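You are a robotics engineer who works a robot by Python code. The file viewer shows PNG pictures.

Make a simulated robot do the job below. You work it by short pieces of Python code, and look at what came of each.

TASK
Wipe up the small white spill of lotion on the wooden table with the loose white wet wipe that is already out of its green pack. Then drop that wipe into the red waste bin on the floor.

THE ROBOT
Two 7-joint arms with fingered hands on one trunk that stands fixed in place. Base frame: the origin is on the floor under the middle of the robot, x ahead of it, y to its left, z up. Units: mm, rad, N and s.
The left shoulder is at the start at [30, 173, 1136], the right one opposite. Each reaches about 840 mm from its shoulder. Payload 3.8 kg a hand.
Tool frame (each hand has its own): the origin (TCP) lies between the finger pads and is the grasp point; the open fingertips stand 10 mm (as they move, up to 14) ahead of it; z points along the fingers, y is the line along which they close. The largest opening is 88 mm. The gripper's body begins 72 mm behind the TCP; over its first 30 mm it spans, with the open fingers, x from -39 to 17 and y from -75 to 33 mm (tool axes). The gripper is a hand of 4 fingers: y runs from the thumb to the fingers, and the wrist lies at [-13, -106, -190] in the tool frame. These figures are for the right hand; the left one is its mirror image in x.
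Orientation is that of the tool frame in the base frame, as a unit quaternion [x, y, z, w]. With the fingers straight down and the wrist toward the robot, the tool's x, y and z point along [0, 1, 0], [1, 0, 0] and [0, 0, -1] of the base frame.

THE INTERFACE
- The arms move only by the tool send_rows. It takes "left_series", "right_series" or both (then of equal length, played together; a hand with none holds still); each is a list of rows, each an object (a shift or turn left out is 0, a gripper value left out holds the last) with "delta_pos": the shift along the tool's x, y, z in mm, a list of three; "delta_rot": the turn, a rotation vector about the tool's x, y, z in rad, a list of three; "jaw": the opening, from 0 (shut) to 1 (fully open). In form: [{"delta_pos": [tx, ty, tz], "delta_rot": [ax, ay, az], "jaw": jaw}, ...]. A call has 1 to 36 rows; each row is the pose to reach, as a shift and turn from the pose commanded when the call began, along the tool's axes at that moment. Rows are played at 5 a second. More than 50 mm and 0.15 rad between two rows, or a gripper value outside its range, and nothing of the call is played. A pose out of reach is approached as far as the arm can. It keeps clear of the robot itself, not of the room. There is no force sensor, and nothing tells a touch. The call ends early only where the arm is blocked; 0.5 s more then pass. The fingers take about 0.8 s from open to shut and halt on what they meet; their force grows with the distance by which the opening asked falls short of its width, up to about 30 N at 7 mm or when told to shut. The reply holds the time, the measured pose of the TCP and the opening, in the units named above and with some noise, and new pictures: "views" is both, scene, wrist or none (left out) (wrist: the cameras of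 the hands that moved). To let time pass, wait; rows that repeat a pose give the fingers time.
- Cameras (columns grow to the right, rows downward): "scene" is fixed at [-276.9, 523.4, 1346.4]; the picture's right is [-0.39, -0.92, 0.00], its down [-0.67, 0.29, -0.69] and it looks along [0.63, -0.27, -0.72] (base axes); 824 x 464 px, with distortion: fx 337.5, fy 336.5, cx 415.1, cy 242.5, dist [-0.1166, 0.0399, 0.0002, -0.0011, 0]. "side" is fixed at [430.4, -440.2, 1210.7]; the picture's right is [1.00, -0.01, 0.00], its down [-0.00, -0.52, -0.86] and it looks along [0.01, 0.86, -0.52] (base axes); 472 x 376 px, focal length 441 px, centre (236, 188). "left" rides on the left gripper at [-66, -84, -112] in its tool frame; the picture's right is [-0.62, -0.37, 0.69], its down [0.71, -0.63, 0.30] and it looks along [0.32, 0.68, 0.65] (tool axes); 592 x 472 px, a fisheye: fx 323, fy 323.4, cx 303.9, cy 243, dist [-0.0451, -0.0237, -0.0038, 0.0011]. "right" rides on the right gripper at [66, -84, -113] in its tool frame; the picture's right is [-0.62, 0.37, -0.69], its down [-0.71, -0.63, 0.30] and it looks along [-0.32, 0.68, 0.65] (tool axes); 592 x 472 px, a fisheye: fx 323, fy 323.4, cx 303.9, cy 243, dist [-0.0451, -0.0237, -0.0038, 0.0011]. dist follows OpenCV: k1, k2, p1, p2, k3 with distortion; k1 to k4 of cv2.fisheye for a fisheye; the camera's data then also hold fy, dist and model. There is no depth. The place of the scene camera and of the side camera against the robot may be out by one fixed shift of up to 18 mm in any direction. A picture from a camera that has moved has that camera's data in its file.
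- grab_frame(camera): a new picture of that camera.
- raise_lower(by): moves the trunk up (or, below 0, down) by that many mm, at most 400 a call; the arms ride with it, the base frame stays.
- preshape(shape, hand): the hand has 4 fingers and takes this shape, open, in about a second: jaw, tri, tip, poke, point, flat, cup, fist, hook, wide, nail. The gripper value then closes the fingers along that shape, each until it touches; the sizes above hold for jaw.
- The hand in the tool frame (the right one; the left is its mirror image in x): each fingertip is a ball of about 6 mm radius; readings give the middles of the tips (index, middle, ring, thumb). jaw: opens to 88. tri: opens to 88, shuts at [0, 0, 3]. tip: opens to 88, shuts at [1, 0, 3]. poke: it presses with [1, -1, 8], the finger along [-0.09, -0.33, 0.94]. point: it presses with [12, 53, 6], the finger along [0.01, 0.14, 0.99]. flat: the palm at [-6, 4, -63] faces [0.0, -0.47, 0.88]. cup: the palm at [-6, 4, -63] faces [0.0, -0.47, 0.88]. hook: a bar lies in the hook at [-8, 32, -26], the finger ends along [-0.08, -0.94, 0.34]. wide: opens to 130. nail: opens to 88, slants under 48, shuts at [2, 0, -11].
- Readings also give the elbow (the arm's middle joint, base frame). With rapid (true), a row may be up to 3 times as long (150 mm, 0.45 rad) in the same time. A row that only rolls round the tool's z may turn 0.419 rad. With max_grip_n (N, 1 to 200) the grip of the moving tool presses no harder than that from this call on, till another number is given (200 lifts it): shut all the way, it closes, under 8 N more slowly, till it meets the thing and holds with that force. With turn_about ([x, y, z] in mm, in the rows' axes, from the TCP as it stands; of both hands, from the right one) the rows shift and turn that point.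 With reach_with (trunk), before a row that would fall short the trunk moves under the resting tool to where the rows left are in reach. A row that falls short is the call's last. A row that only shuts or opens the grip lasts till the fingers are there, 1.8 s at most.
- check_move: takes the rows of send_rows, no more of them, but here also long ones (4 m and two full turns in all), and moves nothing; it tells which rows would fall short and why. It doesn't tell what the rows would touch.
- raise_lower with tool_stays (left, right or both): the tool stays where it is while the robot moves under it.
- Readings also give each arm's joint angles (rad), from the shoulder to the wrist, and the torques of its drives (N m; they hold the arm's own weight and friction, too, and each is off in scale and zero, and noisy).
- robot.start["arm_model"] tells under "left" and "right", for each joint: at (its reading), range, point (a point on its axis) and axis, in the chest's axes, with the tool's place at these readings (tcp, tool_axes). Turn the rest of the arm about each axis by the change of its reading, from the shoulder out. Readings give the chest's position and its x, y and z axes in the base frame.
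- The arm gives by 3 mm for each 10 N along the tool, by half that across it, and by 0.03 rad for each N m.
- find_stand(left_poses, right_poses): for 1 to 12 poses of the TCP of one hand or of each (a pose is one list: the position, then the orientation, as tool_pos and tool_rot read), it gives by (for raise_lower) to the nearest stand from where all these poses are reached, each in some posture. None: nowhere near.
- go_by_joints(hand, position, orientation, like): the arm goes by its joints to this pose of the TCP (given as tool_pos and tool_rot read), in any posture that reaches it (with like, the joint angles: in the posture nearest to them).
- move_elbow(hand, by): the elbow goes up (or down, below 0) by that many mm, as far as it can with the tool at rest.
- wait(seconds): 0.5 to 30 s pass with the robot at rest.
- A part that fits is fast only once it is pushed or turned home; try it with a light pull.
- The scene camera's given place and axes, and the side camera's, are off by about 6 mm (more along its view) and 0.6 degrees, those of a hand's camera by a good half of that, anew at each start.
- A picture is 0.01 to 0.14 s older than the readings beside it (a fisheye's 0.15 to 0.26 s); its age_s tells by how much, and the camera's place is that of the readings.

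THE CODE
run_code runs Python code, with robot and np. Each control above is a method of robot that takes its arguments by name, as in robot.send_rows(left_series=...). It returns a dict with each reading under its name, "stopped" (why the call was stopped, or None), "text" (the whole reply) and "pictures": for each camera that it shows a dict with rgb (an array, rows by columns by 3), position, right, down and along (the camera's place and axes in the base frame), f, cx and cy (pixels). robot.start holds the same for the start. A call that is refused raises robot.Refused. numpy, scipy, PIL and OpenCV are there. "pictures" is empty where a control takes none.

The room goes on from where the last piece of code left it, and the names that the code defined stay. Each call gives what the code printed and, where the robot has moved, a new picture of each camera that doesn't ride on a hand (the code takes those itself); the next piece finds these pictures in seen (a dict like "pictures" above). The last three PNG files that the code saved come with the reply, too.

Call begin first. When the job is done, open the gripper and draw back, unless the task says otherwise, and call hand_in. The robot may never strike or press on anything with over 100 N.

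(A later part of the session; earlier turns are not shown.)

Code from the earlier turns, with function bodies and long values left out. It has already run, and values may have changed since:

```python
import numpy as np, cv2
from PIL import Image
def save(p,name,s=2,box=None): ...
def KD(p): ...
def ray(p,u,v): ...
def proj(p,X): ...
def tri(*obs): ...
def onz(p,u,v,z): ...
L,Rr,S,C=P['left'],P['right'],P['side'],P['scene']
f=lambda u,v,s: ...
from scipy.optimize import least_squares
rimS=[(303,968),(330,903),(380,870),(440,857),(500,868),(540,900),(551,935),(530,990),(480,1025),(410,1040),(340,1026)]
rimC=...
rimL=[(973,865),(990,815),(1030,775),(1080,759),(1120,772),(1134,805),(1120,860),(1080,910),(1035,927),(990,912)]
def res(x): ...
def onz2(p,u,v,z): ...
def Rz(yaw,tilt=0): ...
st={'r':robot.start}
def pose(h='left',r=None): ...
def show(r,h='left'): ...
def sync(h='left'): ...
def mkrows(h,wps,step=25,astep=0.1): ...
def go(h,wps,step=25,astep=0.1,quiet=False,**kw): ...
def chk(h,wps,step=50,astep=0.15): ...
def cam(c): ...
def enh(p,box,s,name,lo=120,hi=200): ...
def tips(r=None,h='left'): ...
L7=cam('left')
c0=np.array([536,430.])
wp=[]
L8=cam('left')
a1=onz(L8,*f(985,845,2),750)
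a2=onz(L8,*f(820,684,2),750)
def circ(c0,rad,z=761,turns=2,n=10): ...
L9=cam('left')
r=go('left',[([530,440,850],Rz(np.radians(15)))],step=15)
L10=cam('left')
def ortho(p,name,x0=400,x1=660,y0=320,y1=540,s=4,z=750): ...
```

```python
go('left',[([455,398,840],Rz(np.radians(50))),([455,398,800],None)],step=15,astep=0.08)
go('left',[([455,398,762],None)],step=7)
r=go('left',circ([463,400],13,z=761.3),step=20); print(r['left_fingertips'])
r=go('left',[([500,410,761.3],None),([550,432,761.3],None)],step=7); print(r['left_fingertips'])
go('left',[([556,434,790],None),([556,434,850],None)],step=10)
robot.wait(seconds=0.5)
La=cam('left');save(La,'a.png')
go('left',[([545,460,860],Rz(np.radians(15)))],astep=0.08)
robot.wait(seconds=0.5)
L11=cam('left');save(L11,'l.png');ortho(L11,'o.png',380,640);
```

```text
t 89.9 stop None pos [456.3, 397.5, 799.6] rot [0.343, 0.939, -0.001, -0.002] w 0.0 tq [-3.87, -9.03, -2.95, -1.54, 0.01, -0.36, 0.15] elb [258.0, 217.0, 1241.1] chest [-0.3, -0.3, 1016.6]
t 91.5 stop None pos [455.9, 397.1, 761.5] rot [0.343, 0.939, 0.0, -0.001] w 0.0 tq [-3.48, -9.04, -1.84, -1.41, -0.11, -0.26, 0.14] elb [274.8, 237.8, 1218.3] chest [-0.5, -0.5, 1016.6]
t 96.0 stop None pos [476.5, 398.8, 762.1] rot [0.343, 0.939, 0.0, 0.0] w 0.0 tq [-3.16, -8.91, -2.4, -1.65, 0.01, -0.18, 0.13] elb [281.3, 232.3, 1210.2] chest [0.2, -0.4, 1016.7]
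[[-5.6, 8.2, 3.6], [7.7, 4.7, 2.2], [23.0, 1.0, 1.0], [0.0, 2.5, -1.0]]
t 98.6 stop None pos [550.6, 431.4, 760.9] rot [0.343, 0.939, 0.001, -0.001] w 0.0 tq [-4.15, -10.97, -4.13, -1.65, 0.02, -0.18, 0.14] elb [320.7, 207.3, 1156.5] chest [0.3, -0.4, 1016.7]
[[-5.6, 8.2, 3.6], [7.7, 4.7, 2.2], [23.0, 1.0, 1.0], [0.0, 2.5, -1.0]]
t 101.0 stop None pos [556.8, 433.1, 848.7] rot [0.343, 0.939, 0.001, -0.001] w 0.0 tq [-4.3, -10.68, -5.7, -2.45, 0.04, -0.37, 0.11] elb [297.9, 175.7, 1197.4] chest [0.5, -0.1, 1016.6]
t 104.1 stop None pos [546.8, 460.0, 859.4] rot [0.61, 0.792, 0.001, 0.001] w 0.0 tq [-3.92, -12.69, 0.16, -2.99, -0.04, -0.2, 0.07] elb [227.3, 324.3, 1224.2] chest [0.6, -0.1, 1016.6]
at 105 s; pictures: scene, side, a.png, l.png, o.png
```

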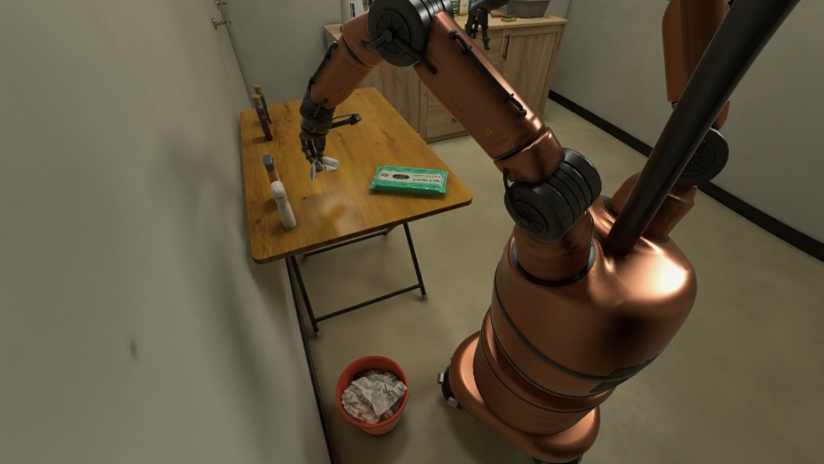

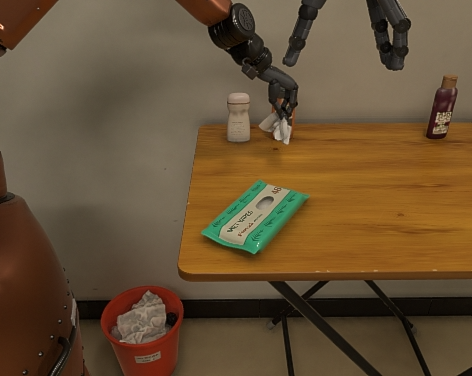

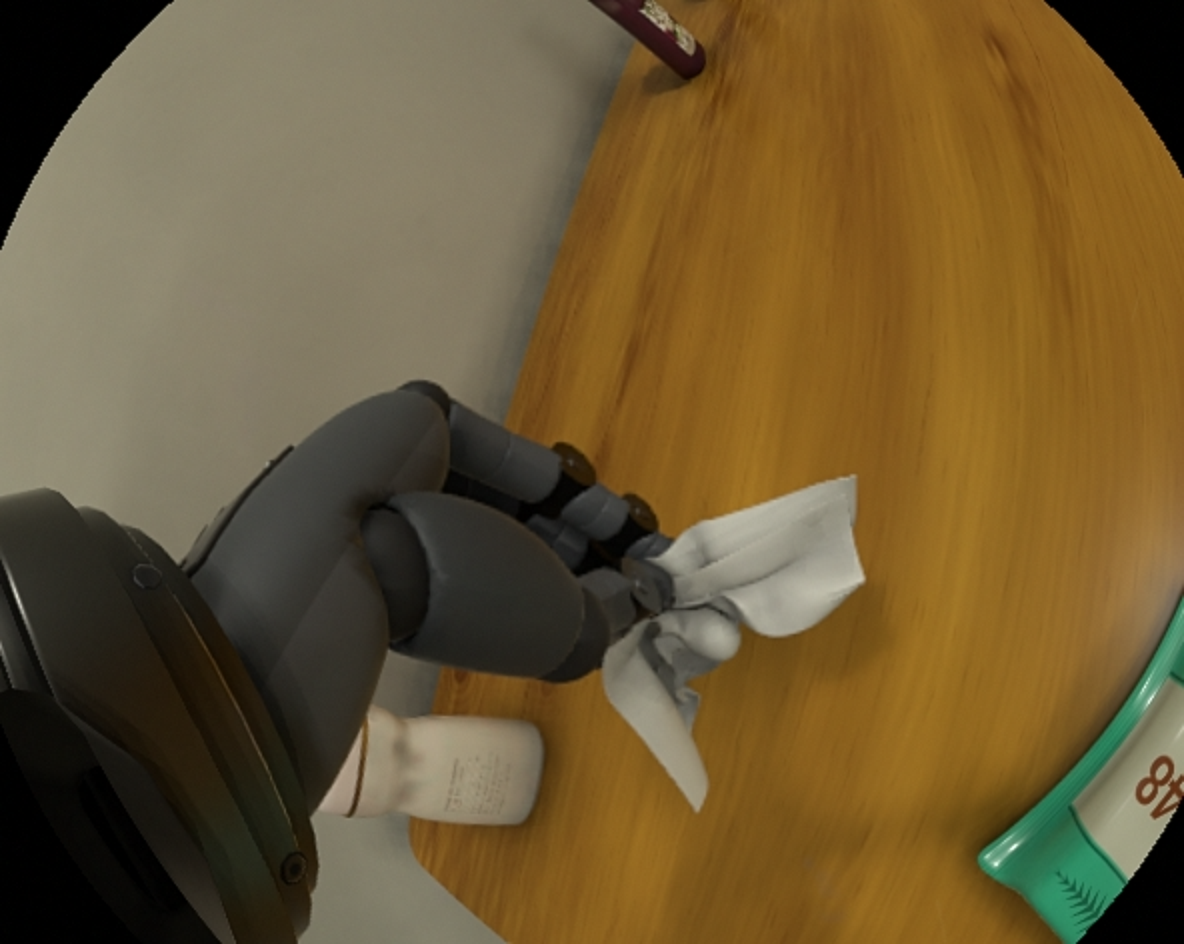

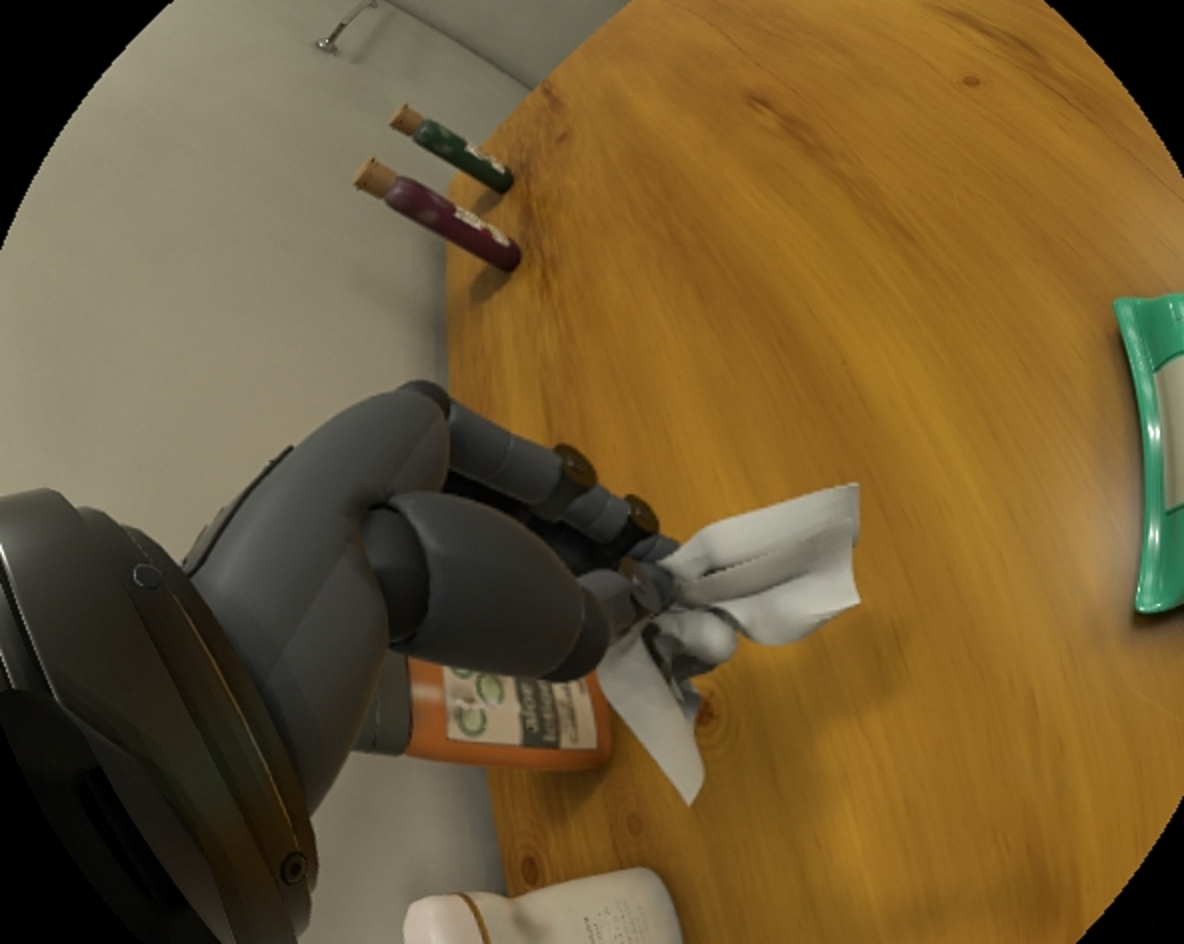

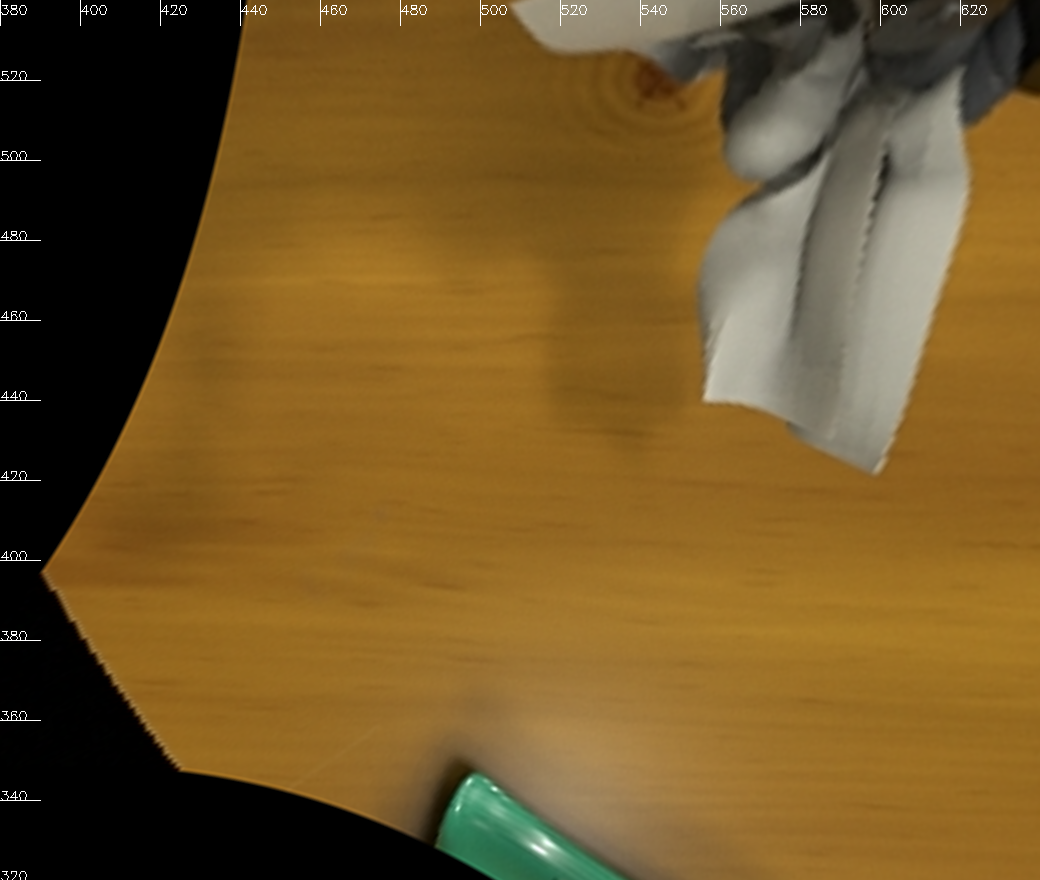

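```python
def blue(im,name):
    im=cv2.GaussianBlur(im.astype(np.float32),(0,0),2); q=im[...,2]/(im[...,0]+1)
    m=np.median(q); Image.fromarray(np.clip((q-m+0.05)/0.2*255,0,255).astype(np.uint8)).save(name)
blue(ortho(L11,'o.png',380,640),'b1.png')
go('left',[([440,420,880],Rz(np.radians(35)))],step=15,astep=0.08)
robot.wait(seconds=0.5)
L12=cam('left');blue(ortho(L12,'o.png',380,640),'b2.png');save(L12,'l.png')
```

```text
t 107.8 stop None pos [440.9, 418.6, 879.4] rot [0.461, 0.887, 0.001, 0.002] w 0.0 tq [-3.26, -6.44, -0.66, -2.7, 0.04, -0.28, 0.11] elb [174.2, 258.2, 1291.2] chest [0.6, 0.0, 1016.6]
at 109 s; pictures: scene, side, o.png, b2.png, l.png
```

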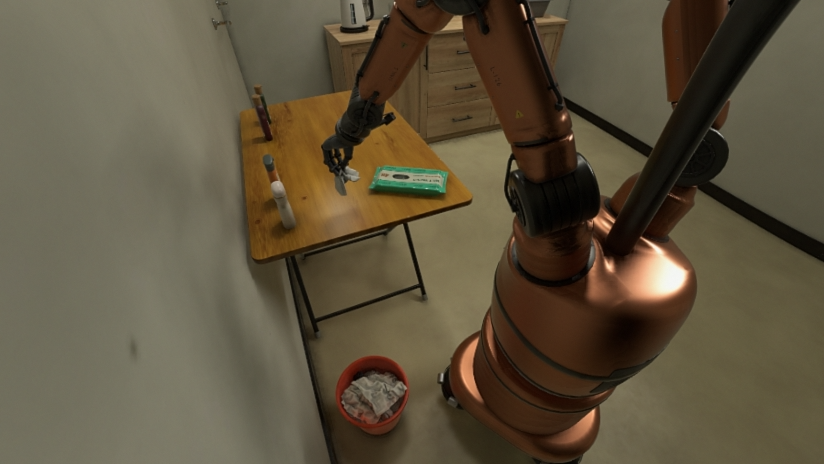

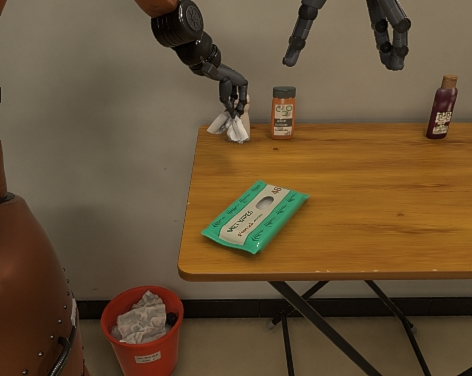

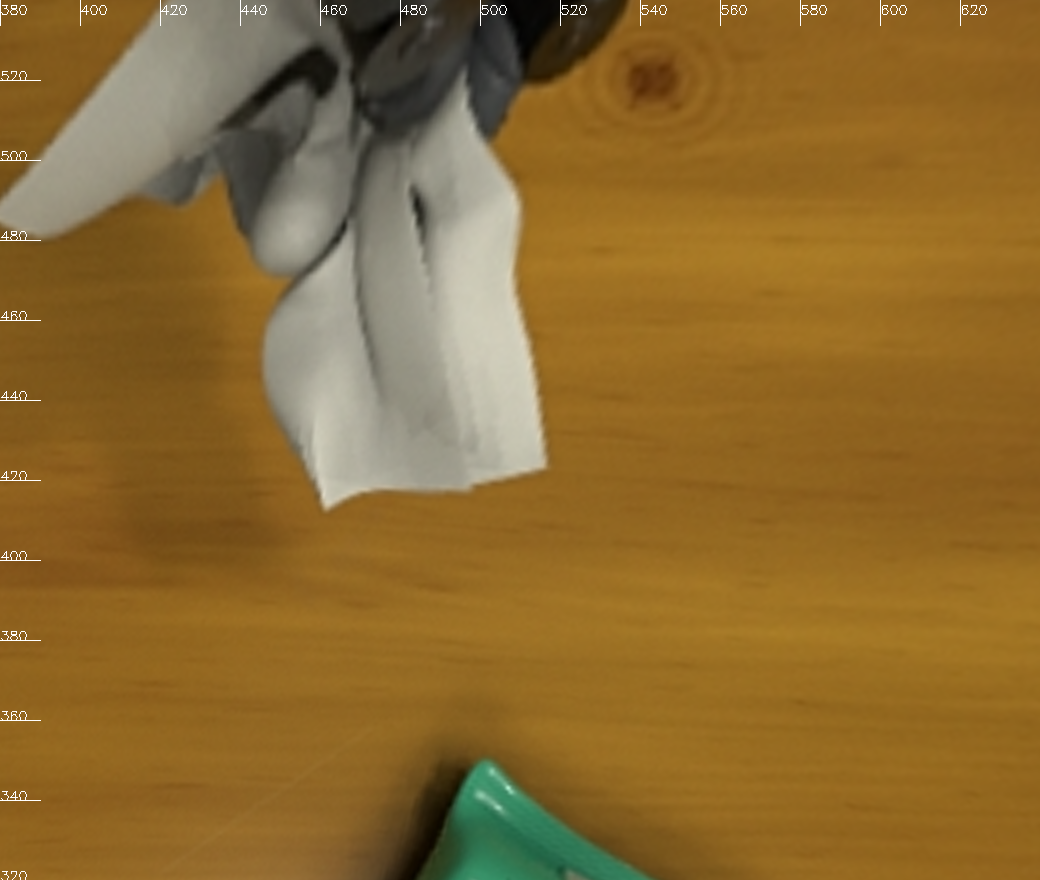

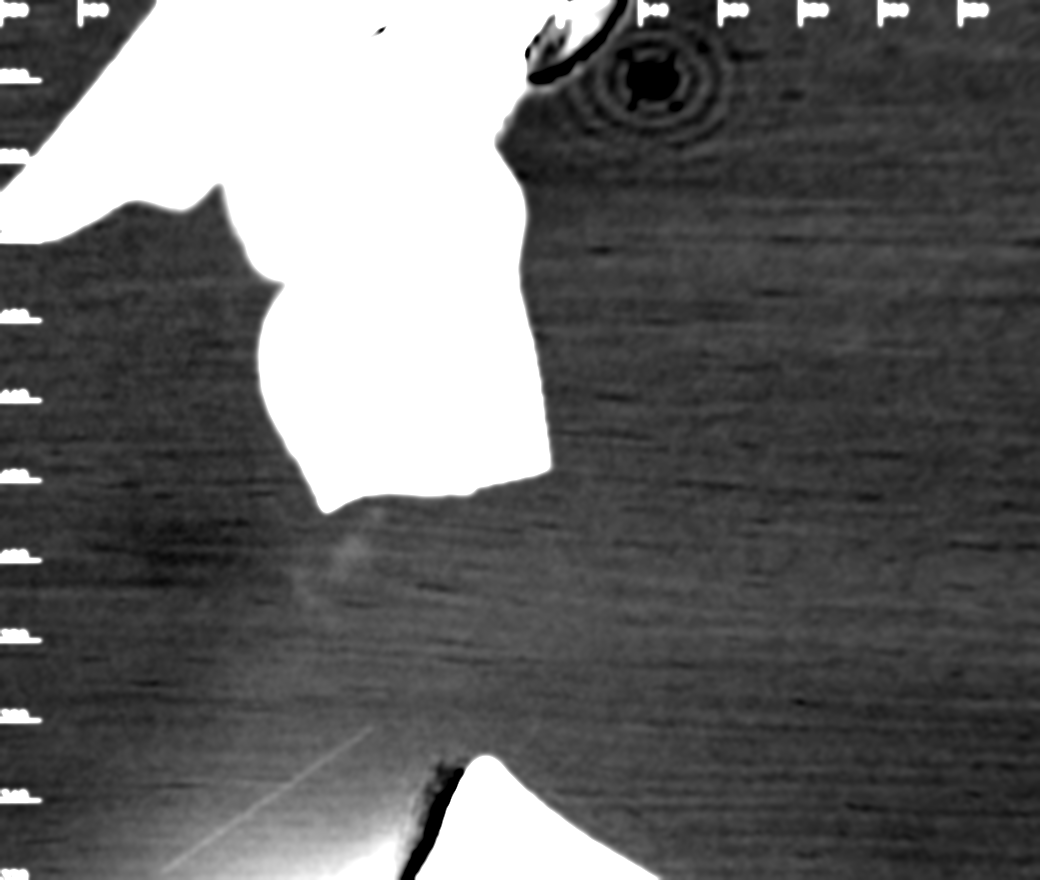

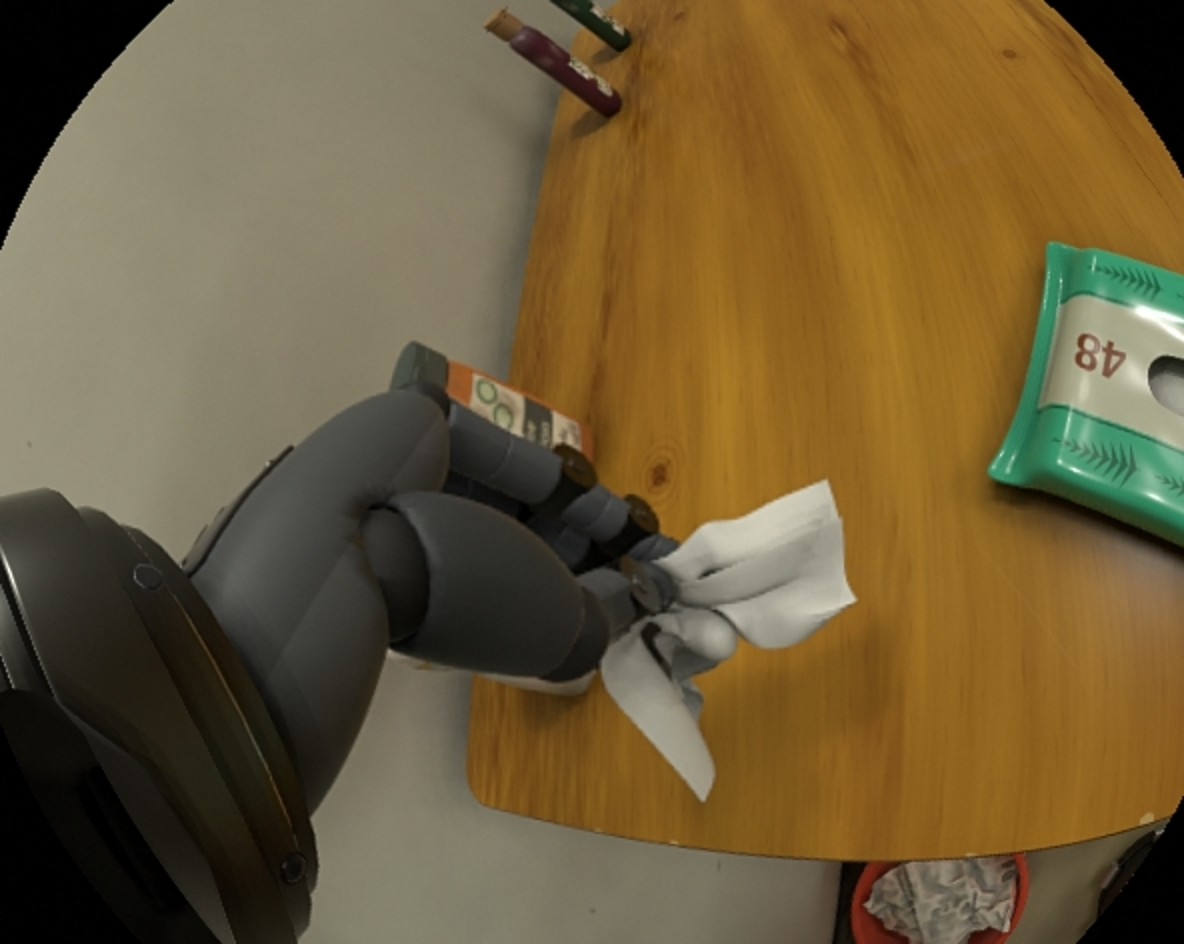

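```python
go('left',[([445,408,800],Rz(np.radians(50)))],step=15,astep=0.08)
go('left',[([445,408,762],None)],step=7)
r=go('left',circ([455,405],16,z=761.3),step=20); print(r['left_fingertips'])
r=go('left',[([500,420,761.3],None),([570,445,761.3],None)],step=7); print(r['left_fingertips'])
go('left',[([574,445,790],None),([574,445,850],None)],step=10)
go('left',[([530,460,870],Rz(np.radians(15)))],astep=0.08)
robot.wait(seconds=0.5)
L13=cam('left');blue(ortho(L13,'o.png',380,640),'b2.png');save(L13,'l.png');save(cam('side'),'s.png',6,(200,80,380,220))
```

```text
t 110.7 stop None pos [446.9, 407.2, 798.8] rot [0.342, 0.94, -0.002, 0.001] w 0.0 tq [-3.25, -8.56, -1.24, -2.09, -0.14, -0.41, 0.17] elb [242.3, 255.1, 1249.7] chest [0.4, -0.1, 1016.8]
t 112.4 stop None pos [445.6, 406.4, 761.9] rot [0.343, 0.939, -0.001, 0.002] w 0.0 tq [-2.72, -9.09, -1.19, -0.56, -0.06, -0.09, 0.1] elb [260.1, 275.2, 1223.8] chest [0.4, -0.3, 1016.8]
t 116.8 stop None pos [471.6, 402.8, 760.9] rot [0.343, 0.939, -0.002, 0.002] w 0.0 tq [-2.75, -9.12, -1.84, -1.29, -0.11, -0.27, 0.12] elb [270.6, 258.0, 1214.6] chest [0.3, -0.4, 1016.8]
[[-7.1, 7.0, 4.3], [6.6, 5.9, 3.3], [23.0, 1.0, 1.0], [-1.1, 3.1, -1.3]]
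t 120.5 stop None pos [570.6, 444.5, 760.3] rot [0.343, 0.939, -0.001, 0.002] w 0.0 tq [-4.11, -11.02, -5.27, -1.87, -0.02, -0.17, 0.15] elb [332.2, 191.8, 1131.1] chest [-0.1, -1.1, 1015.4]
[[-7.1, 7.0, 4.3], [6.6, 5.9, 3.3], [23.0, 1.0, 1.0], [-1.1, 3.1, -1.3]]
t 122.6 stop None pos [574.2, 445.4, 849.8] rot [0.343, 0.939, -0.001, 0.001] w 0.0 tq [-4.58, -11.41, -6.96, -2.41, 0.01, -0.33, 0.17] elb [318.0, 169.5, 1166.6] chest [0.3, -1.0, 1015.4]
t 124.8 stop None pos [533.4, 459.0, 868.3] rot [0.607, 0.794, 0.0, -0.003] w 0.0 tq [-3.29, -10.57, -0.73, -3.1, 0.18, -0.1, 0.16] elb [234.3, 296.9, 1236.9] chest [0.5, 0.4, 1016.4]
at 128 s; pictures: scene, side, b2.png, l.png, s.png
```

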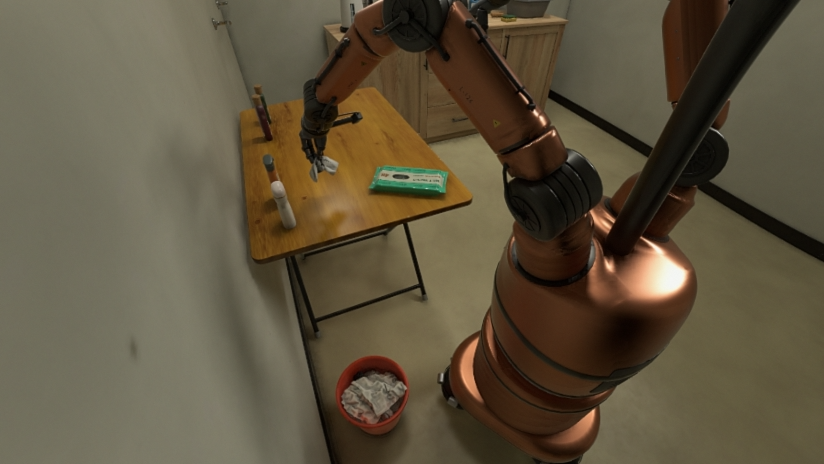

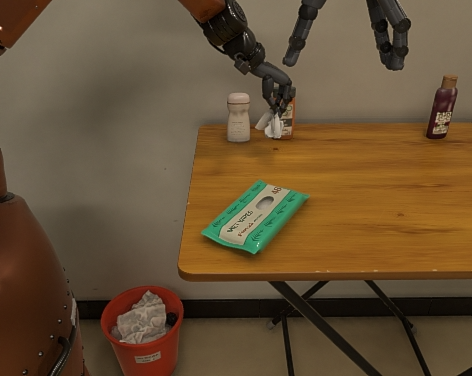

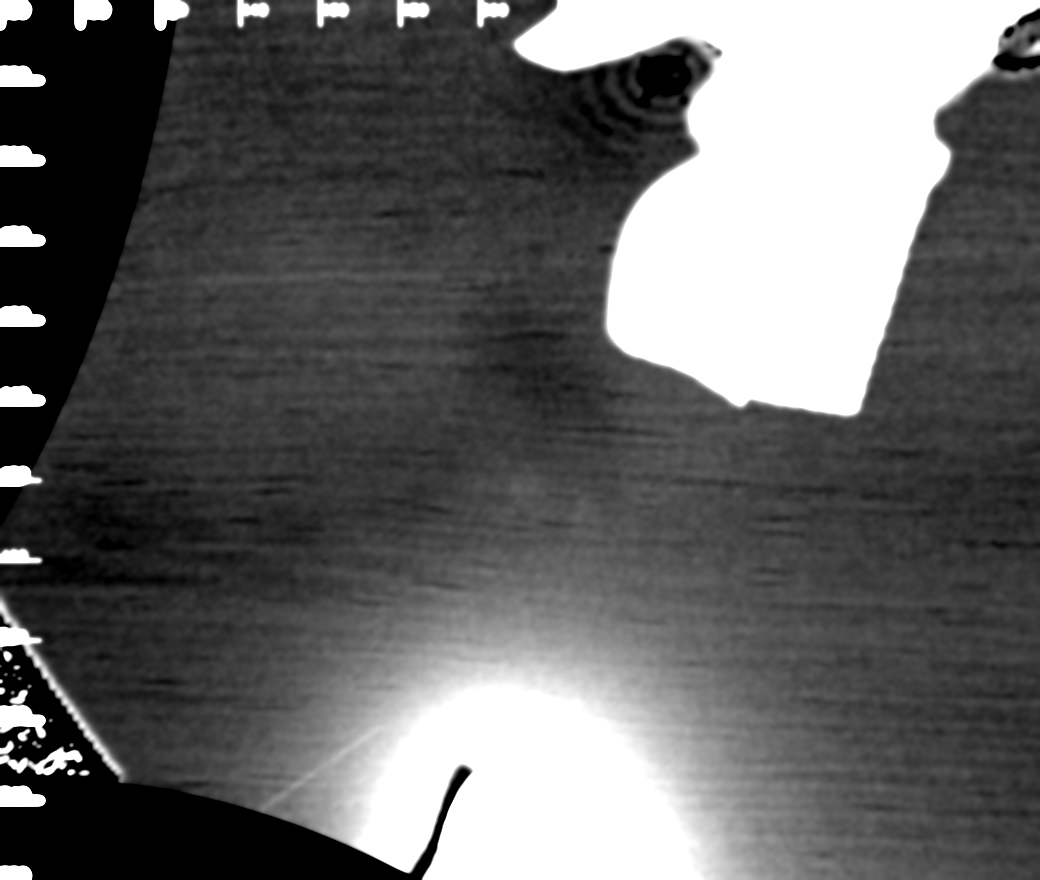

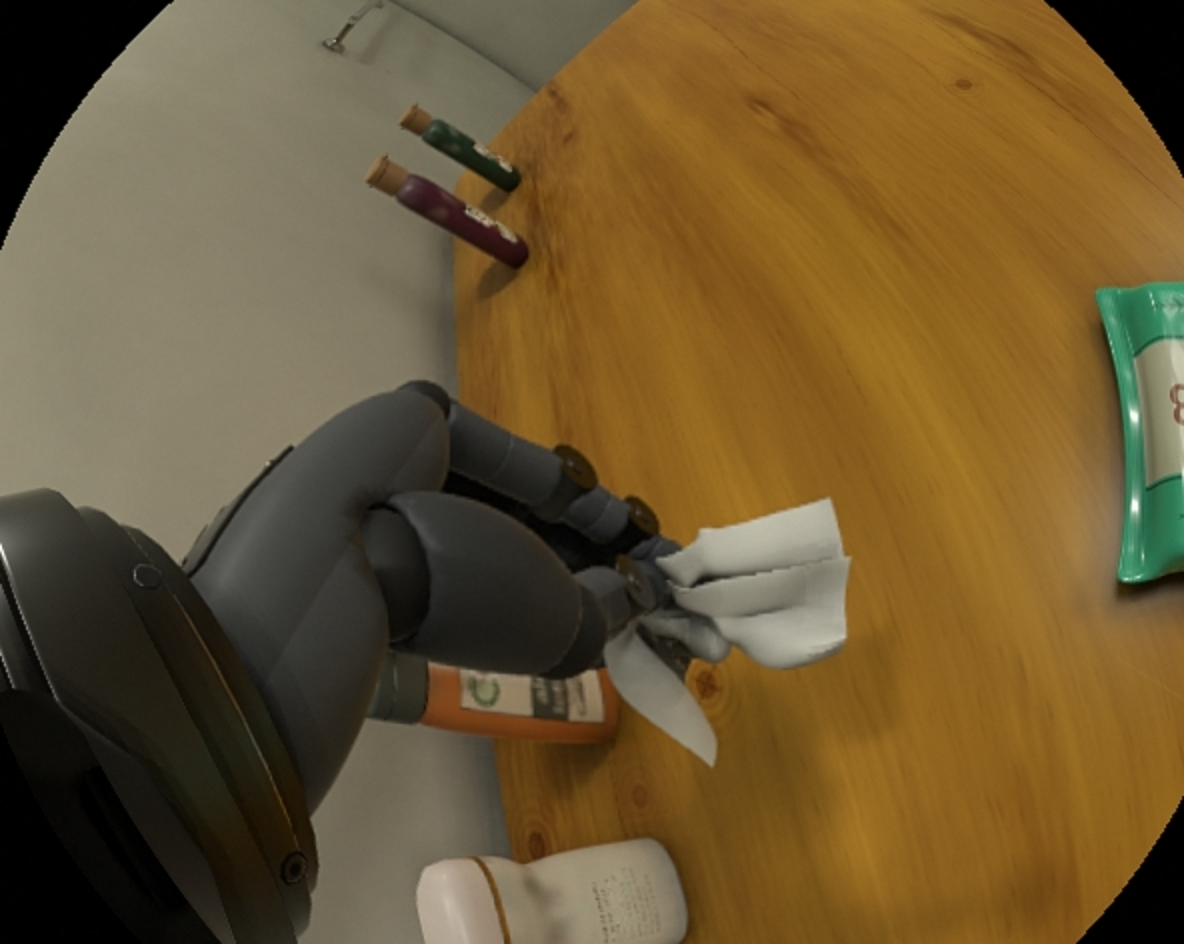

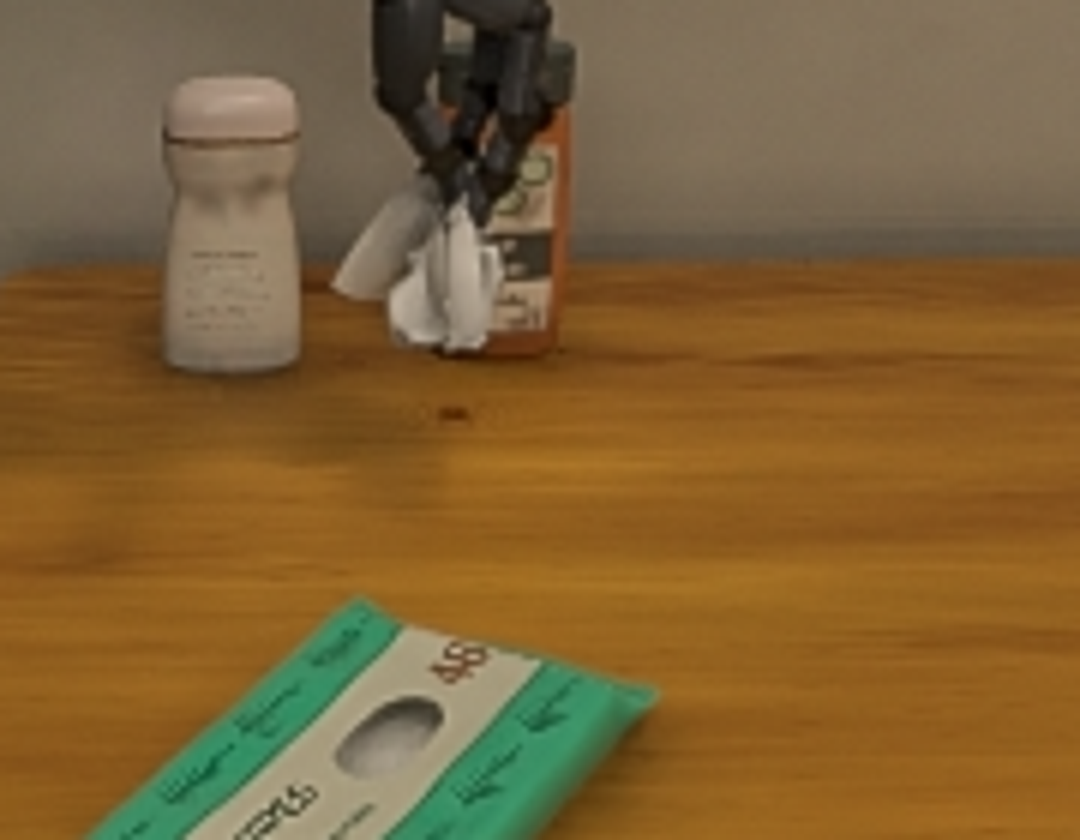

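```python
path=[([400,450,870],Rz(np.radians(40))),([200,490,840],Rz(np.radians(60))),([160,495,700],None),([160,495,380],None)]
chk('left',path)
go('left',path[:1],step=18,astep=0.07)
print(st['r']['left_joint angles'], st['r']['left_fingertips'])
save(cam('left'),'l.png')
```

```text
every row is in reach
left fingertips at the last pose, as now bent (base frame): [[169.0, 496.0, 375.0], [158.0, 506.0, 375.0], [141.0, 506.0, 379.0], [162.0, 498.0, 380.0]]
t 133.8 stop None pos [400.2, 447.6, 869.1] rot [0.423, 0.906, -0.001, -0.001] w 0.0 tq [-2.26, -6.95, 0.56, -2.32, -0.19, -0.16, 0.15] elb [140.5, 305.1, 1291.2] chest [0.4, 0.4, 1016.4]
[0.089, 0.269, -0.564, 2.15, 0.998, -0.178, -1.028] [[-5.8, 5.9, 4.3], [7.7, 8.9, 4.3], [23.0, 1.0, 1.0], [0.9, 4.3, -1.0]]
at 134 s; pictures: scene, side, l.png
```

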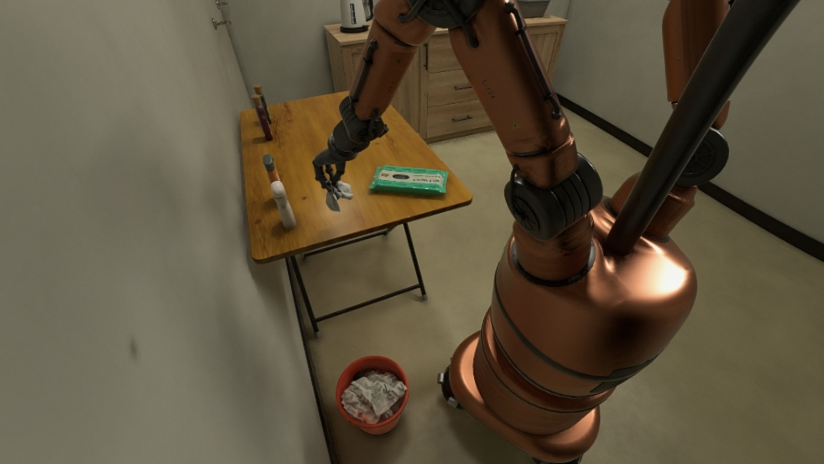

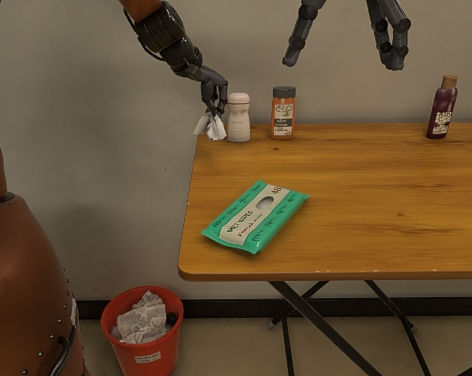

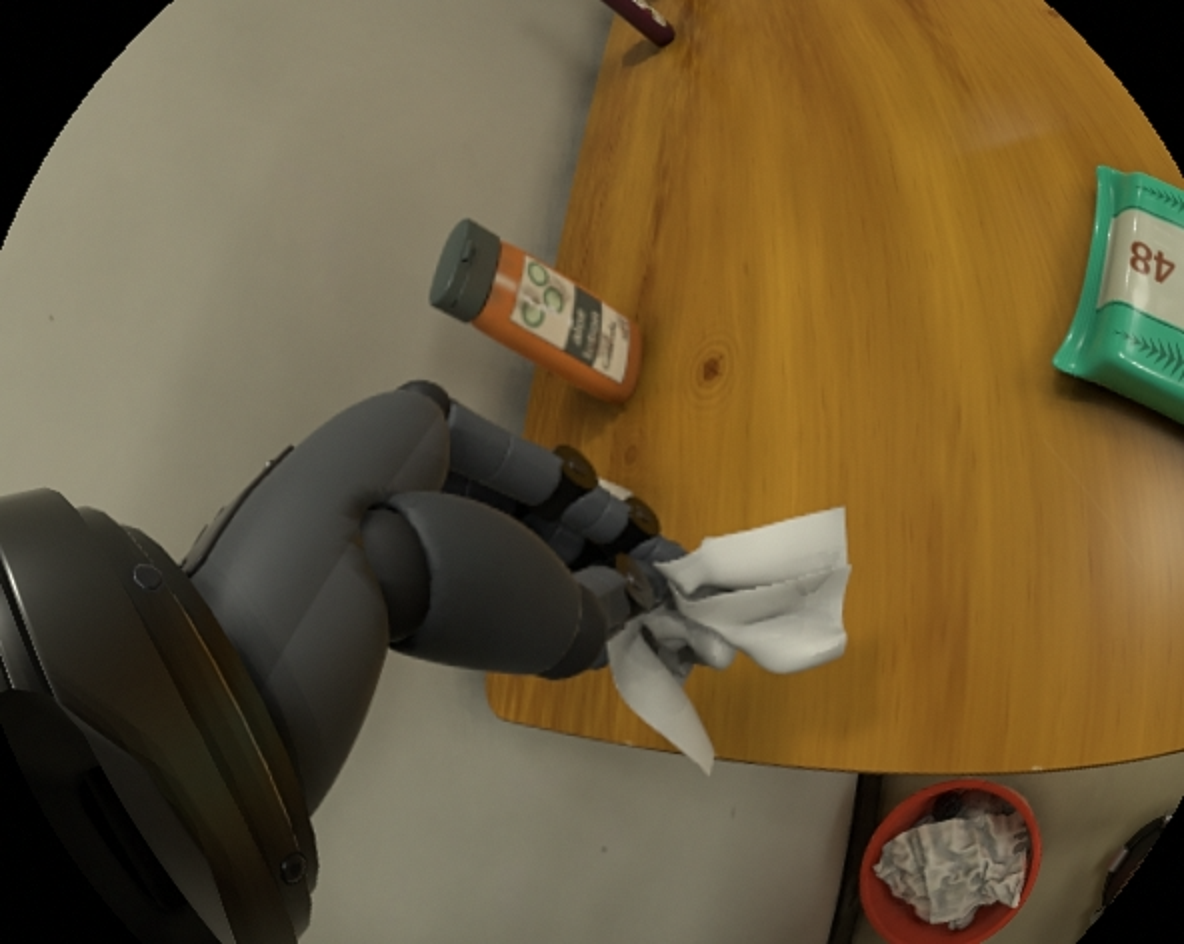

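```python
go('left',[([200,490,840],Rz(np.radians(60))),([160,495,720],None),([160,495,560],None)],step=22,astep=0.07)
print(st['r']['left_joint angles'], st['r']['left_fingertips'])
robot.wait(seconds=0.5)
L14=cam('left');save(L14,'l.png')
```

```text
t 143.0 stop None pos [159.9, 494.2, 558.2] rot [0.258, 0.966, -0.001, 0.0] w 0.0 tq [-2.21, -11.68, -1.88, 1.49, 0.05, -0.36, 0.1] elb [172.1, 464.5, 1032.8] chest [0.4, 0.6, 1015.1]
[1.042, 1.103, -0.333, 2.133, -0.194, -1.061, 0.131] [[-6.0, 5.1, 3.1], [8.1, 10.8, 5.1], [23.0, 1.0, 1.0], [1.6, 5.0, -2.1]]
at 144 s; pictures: scene, side, l.png
```

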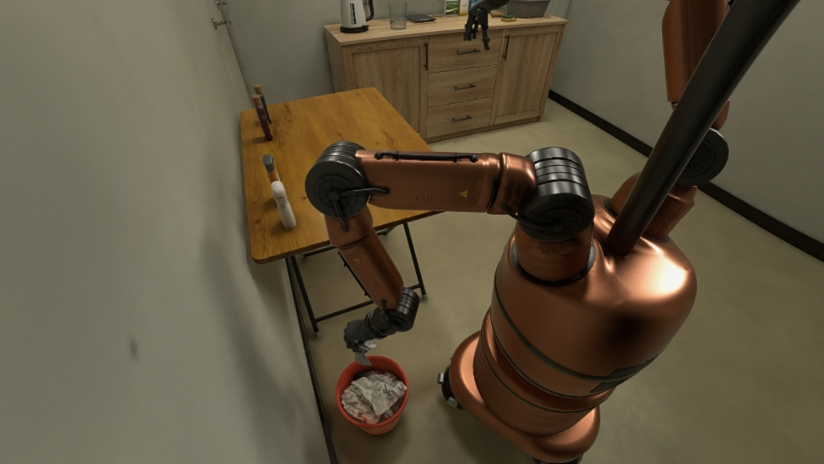

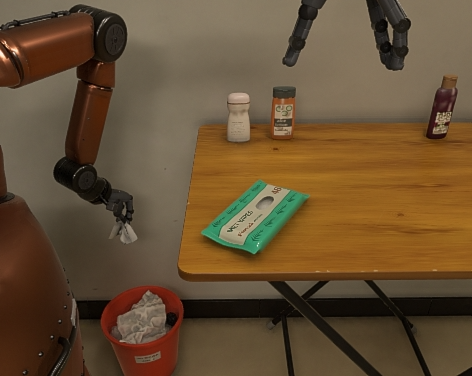

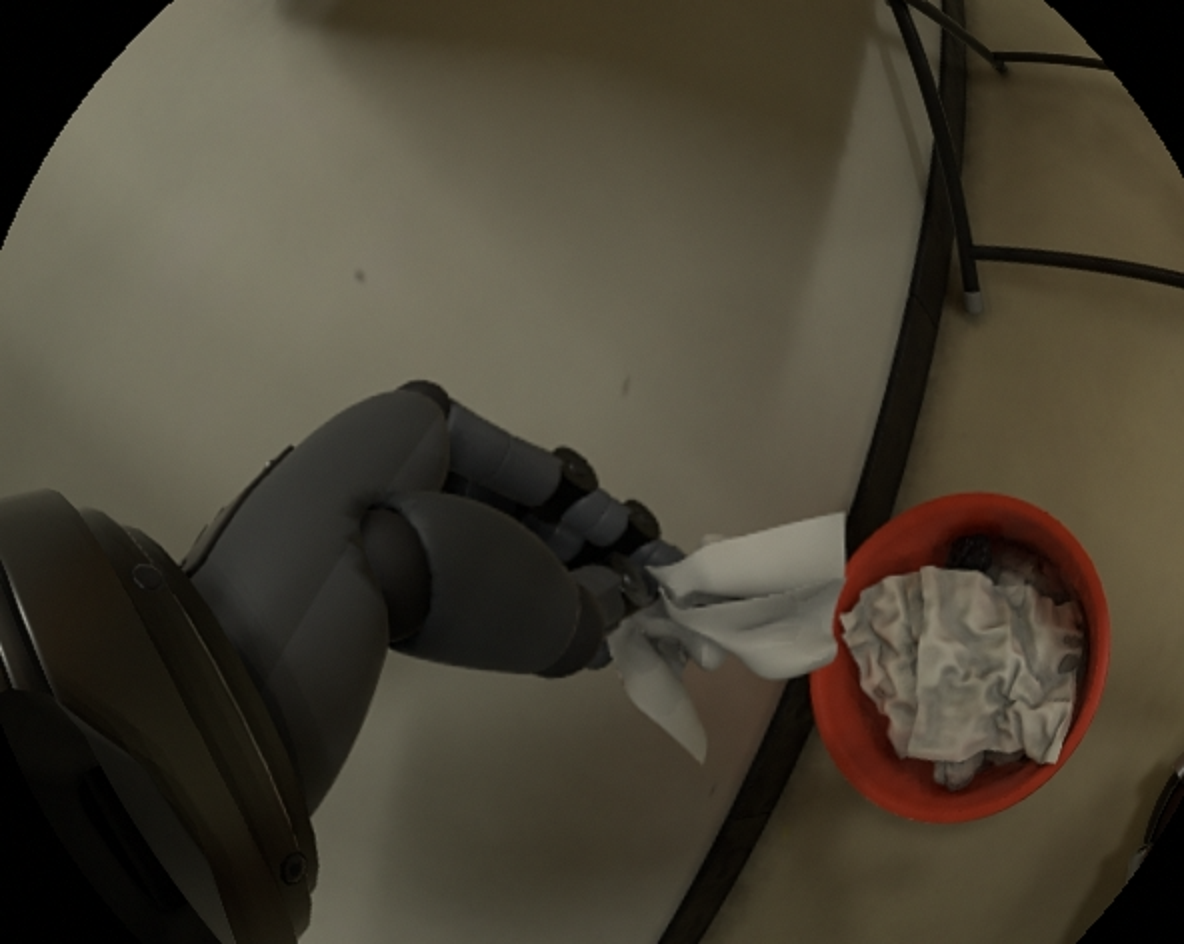

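```python
rim2=[(980,491),(1050,512),(1097,570),(1110,640),(1092,715),(1040,785),(945,823),(865,797),(820,735),(811,680),(870,535),(920,503)]
obs=[(S,*f(*a,3)) for a in rimS]+[(C,200+f(*a,3)[0],40+f(*a,3)[1]) for a in rimC]+[(L,*f(*a,2)) for a in rimL]+[(L14,*f(*a,2)) for a in rim2]
s=least_squares(res,[160,500,220,110]);print('bin',s.x.round(1),np.abs(s.fun).max())
obs=[(L,*f(*a,2)) for a in rimL]+[(L14,*f(*a,2)) for a in rim2]
s=least_squares(res,[160,500,220,110]);print('bin',s.x.round(1),np.abs(s.fun).max())
for z in [330,300,270,250]:
    chk('left',[([160,497,z],None)])
```

```text
bin [162.4 499.  204.1 122.9] 13.987342640392399
bin [174.  493.8 238.1 115.9] 6.5169750074477975
every row is in reach
left fingertips at the last pose, as now bent (base frame): [[168.0, 497.0, 326.0], [159.0, 509.0, 324.0], [141.0, 508.0, 329.0], [162.0, 502.0, 331.0]]
every row is in reach
left fingertips at the last pose, as now bent (base frame): [[168.0, 497.0, 296.0], [159.0, 509.0, 294.0], [141.0, 508.0, 299.0], [162.0, 502.0, 301.0]]
every row is in reach
left fingertips at the last pose, as now bent (base frame): [[168.0, 497.0, 266.0], [159.0, 509.0, 264.0], [141.0, 508.0, 269.0], [162.0, 502.0, 271.0]]
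left hand would fall short: row 7 (row 7: joint 2 at its end (1 is at the shoulder); short by 21.0 mm and 0.0 rad; no clear posture reaches the last pose from here; with reach_with the robot looks for a place from which the rows are in reach)
left fingertips at the last pose, as now bent (base frame): [[168.0, 497.0, 246.0], [159.0, 509.0, 244.0], [141.0, 508.0, 249.0], [162.0, 502.0, 251.0]]
at 148 s; pictures: scene, side
```

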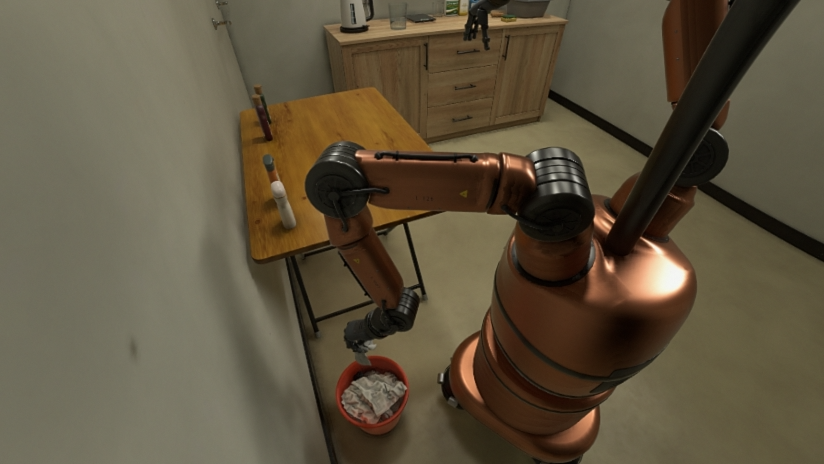

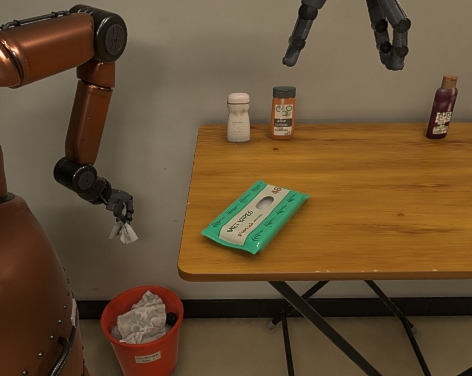

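```python
go('left',[([168,500,340],None)],step=20)
print(st['r']['left_joint angles'], st['r']['left_fingertips'])
robot.wait(seconds=0.5)
L15=cam('left');save(L15,'l.png')
S15=cam('side');save(S15,'s.png',5,(60,200,230,376));C15=cam('scene');save(C15,'c.png',6,(300,300,460,450))
```

```text
t 154.6 stop None pos [168.1, 497.2, 339.1] rot [0.258, 0.966, -0.001, 0.0] w 0.0 tq [-1.6, -9.7, -1.61, 0.16, 0.07, -0.3, 0.11] elb [143.6, 411.7, 826.6] chest [0.4, 0.6, 1015.1]
[1.168, 1.766, -0.281, 1.232, -0.12, -0.829, 0.147] [[-6.0, 5.1, 3.1], [8.1, 10.8, 5.1], [23.0, 1.0, 1.0], [1.6, 5.0, -2.1]]
at 156 s; pictures: scene, side, l.png, s.png, c.png
```

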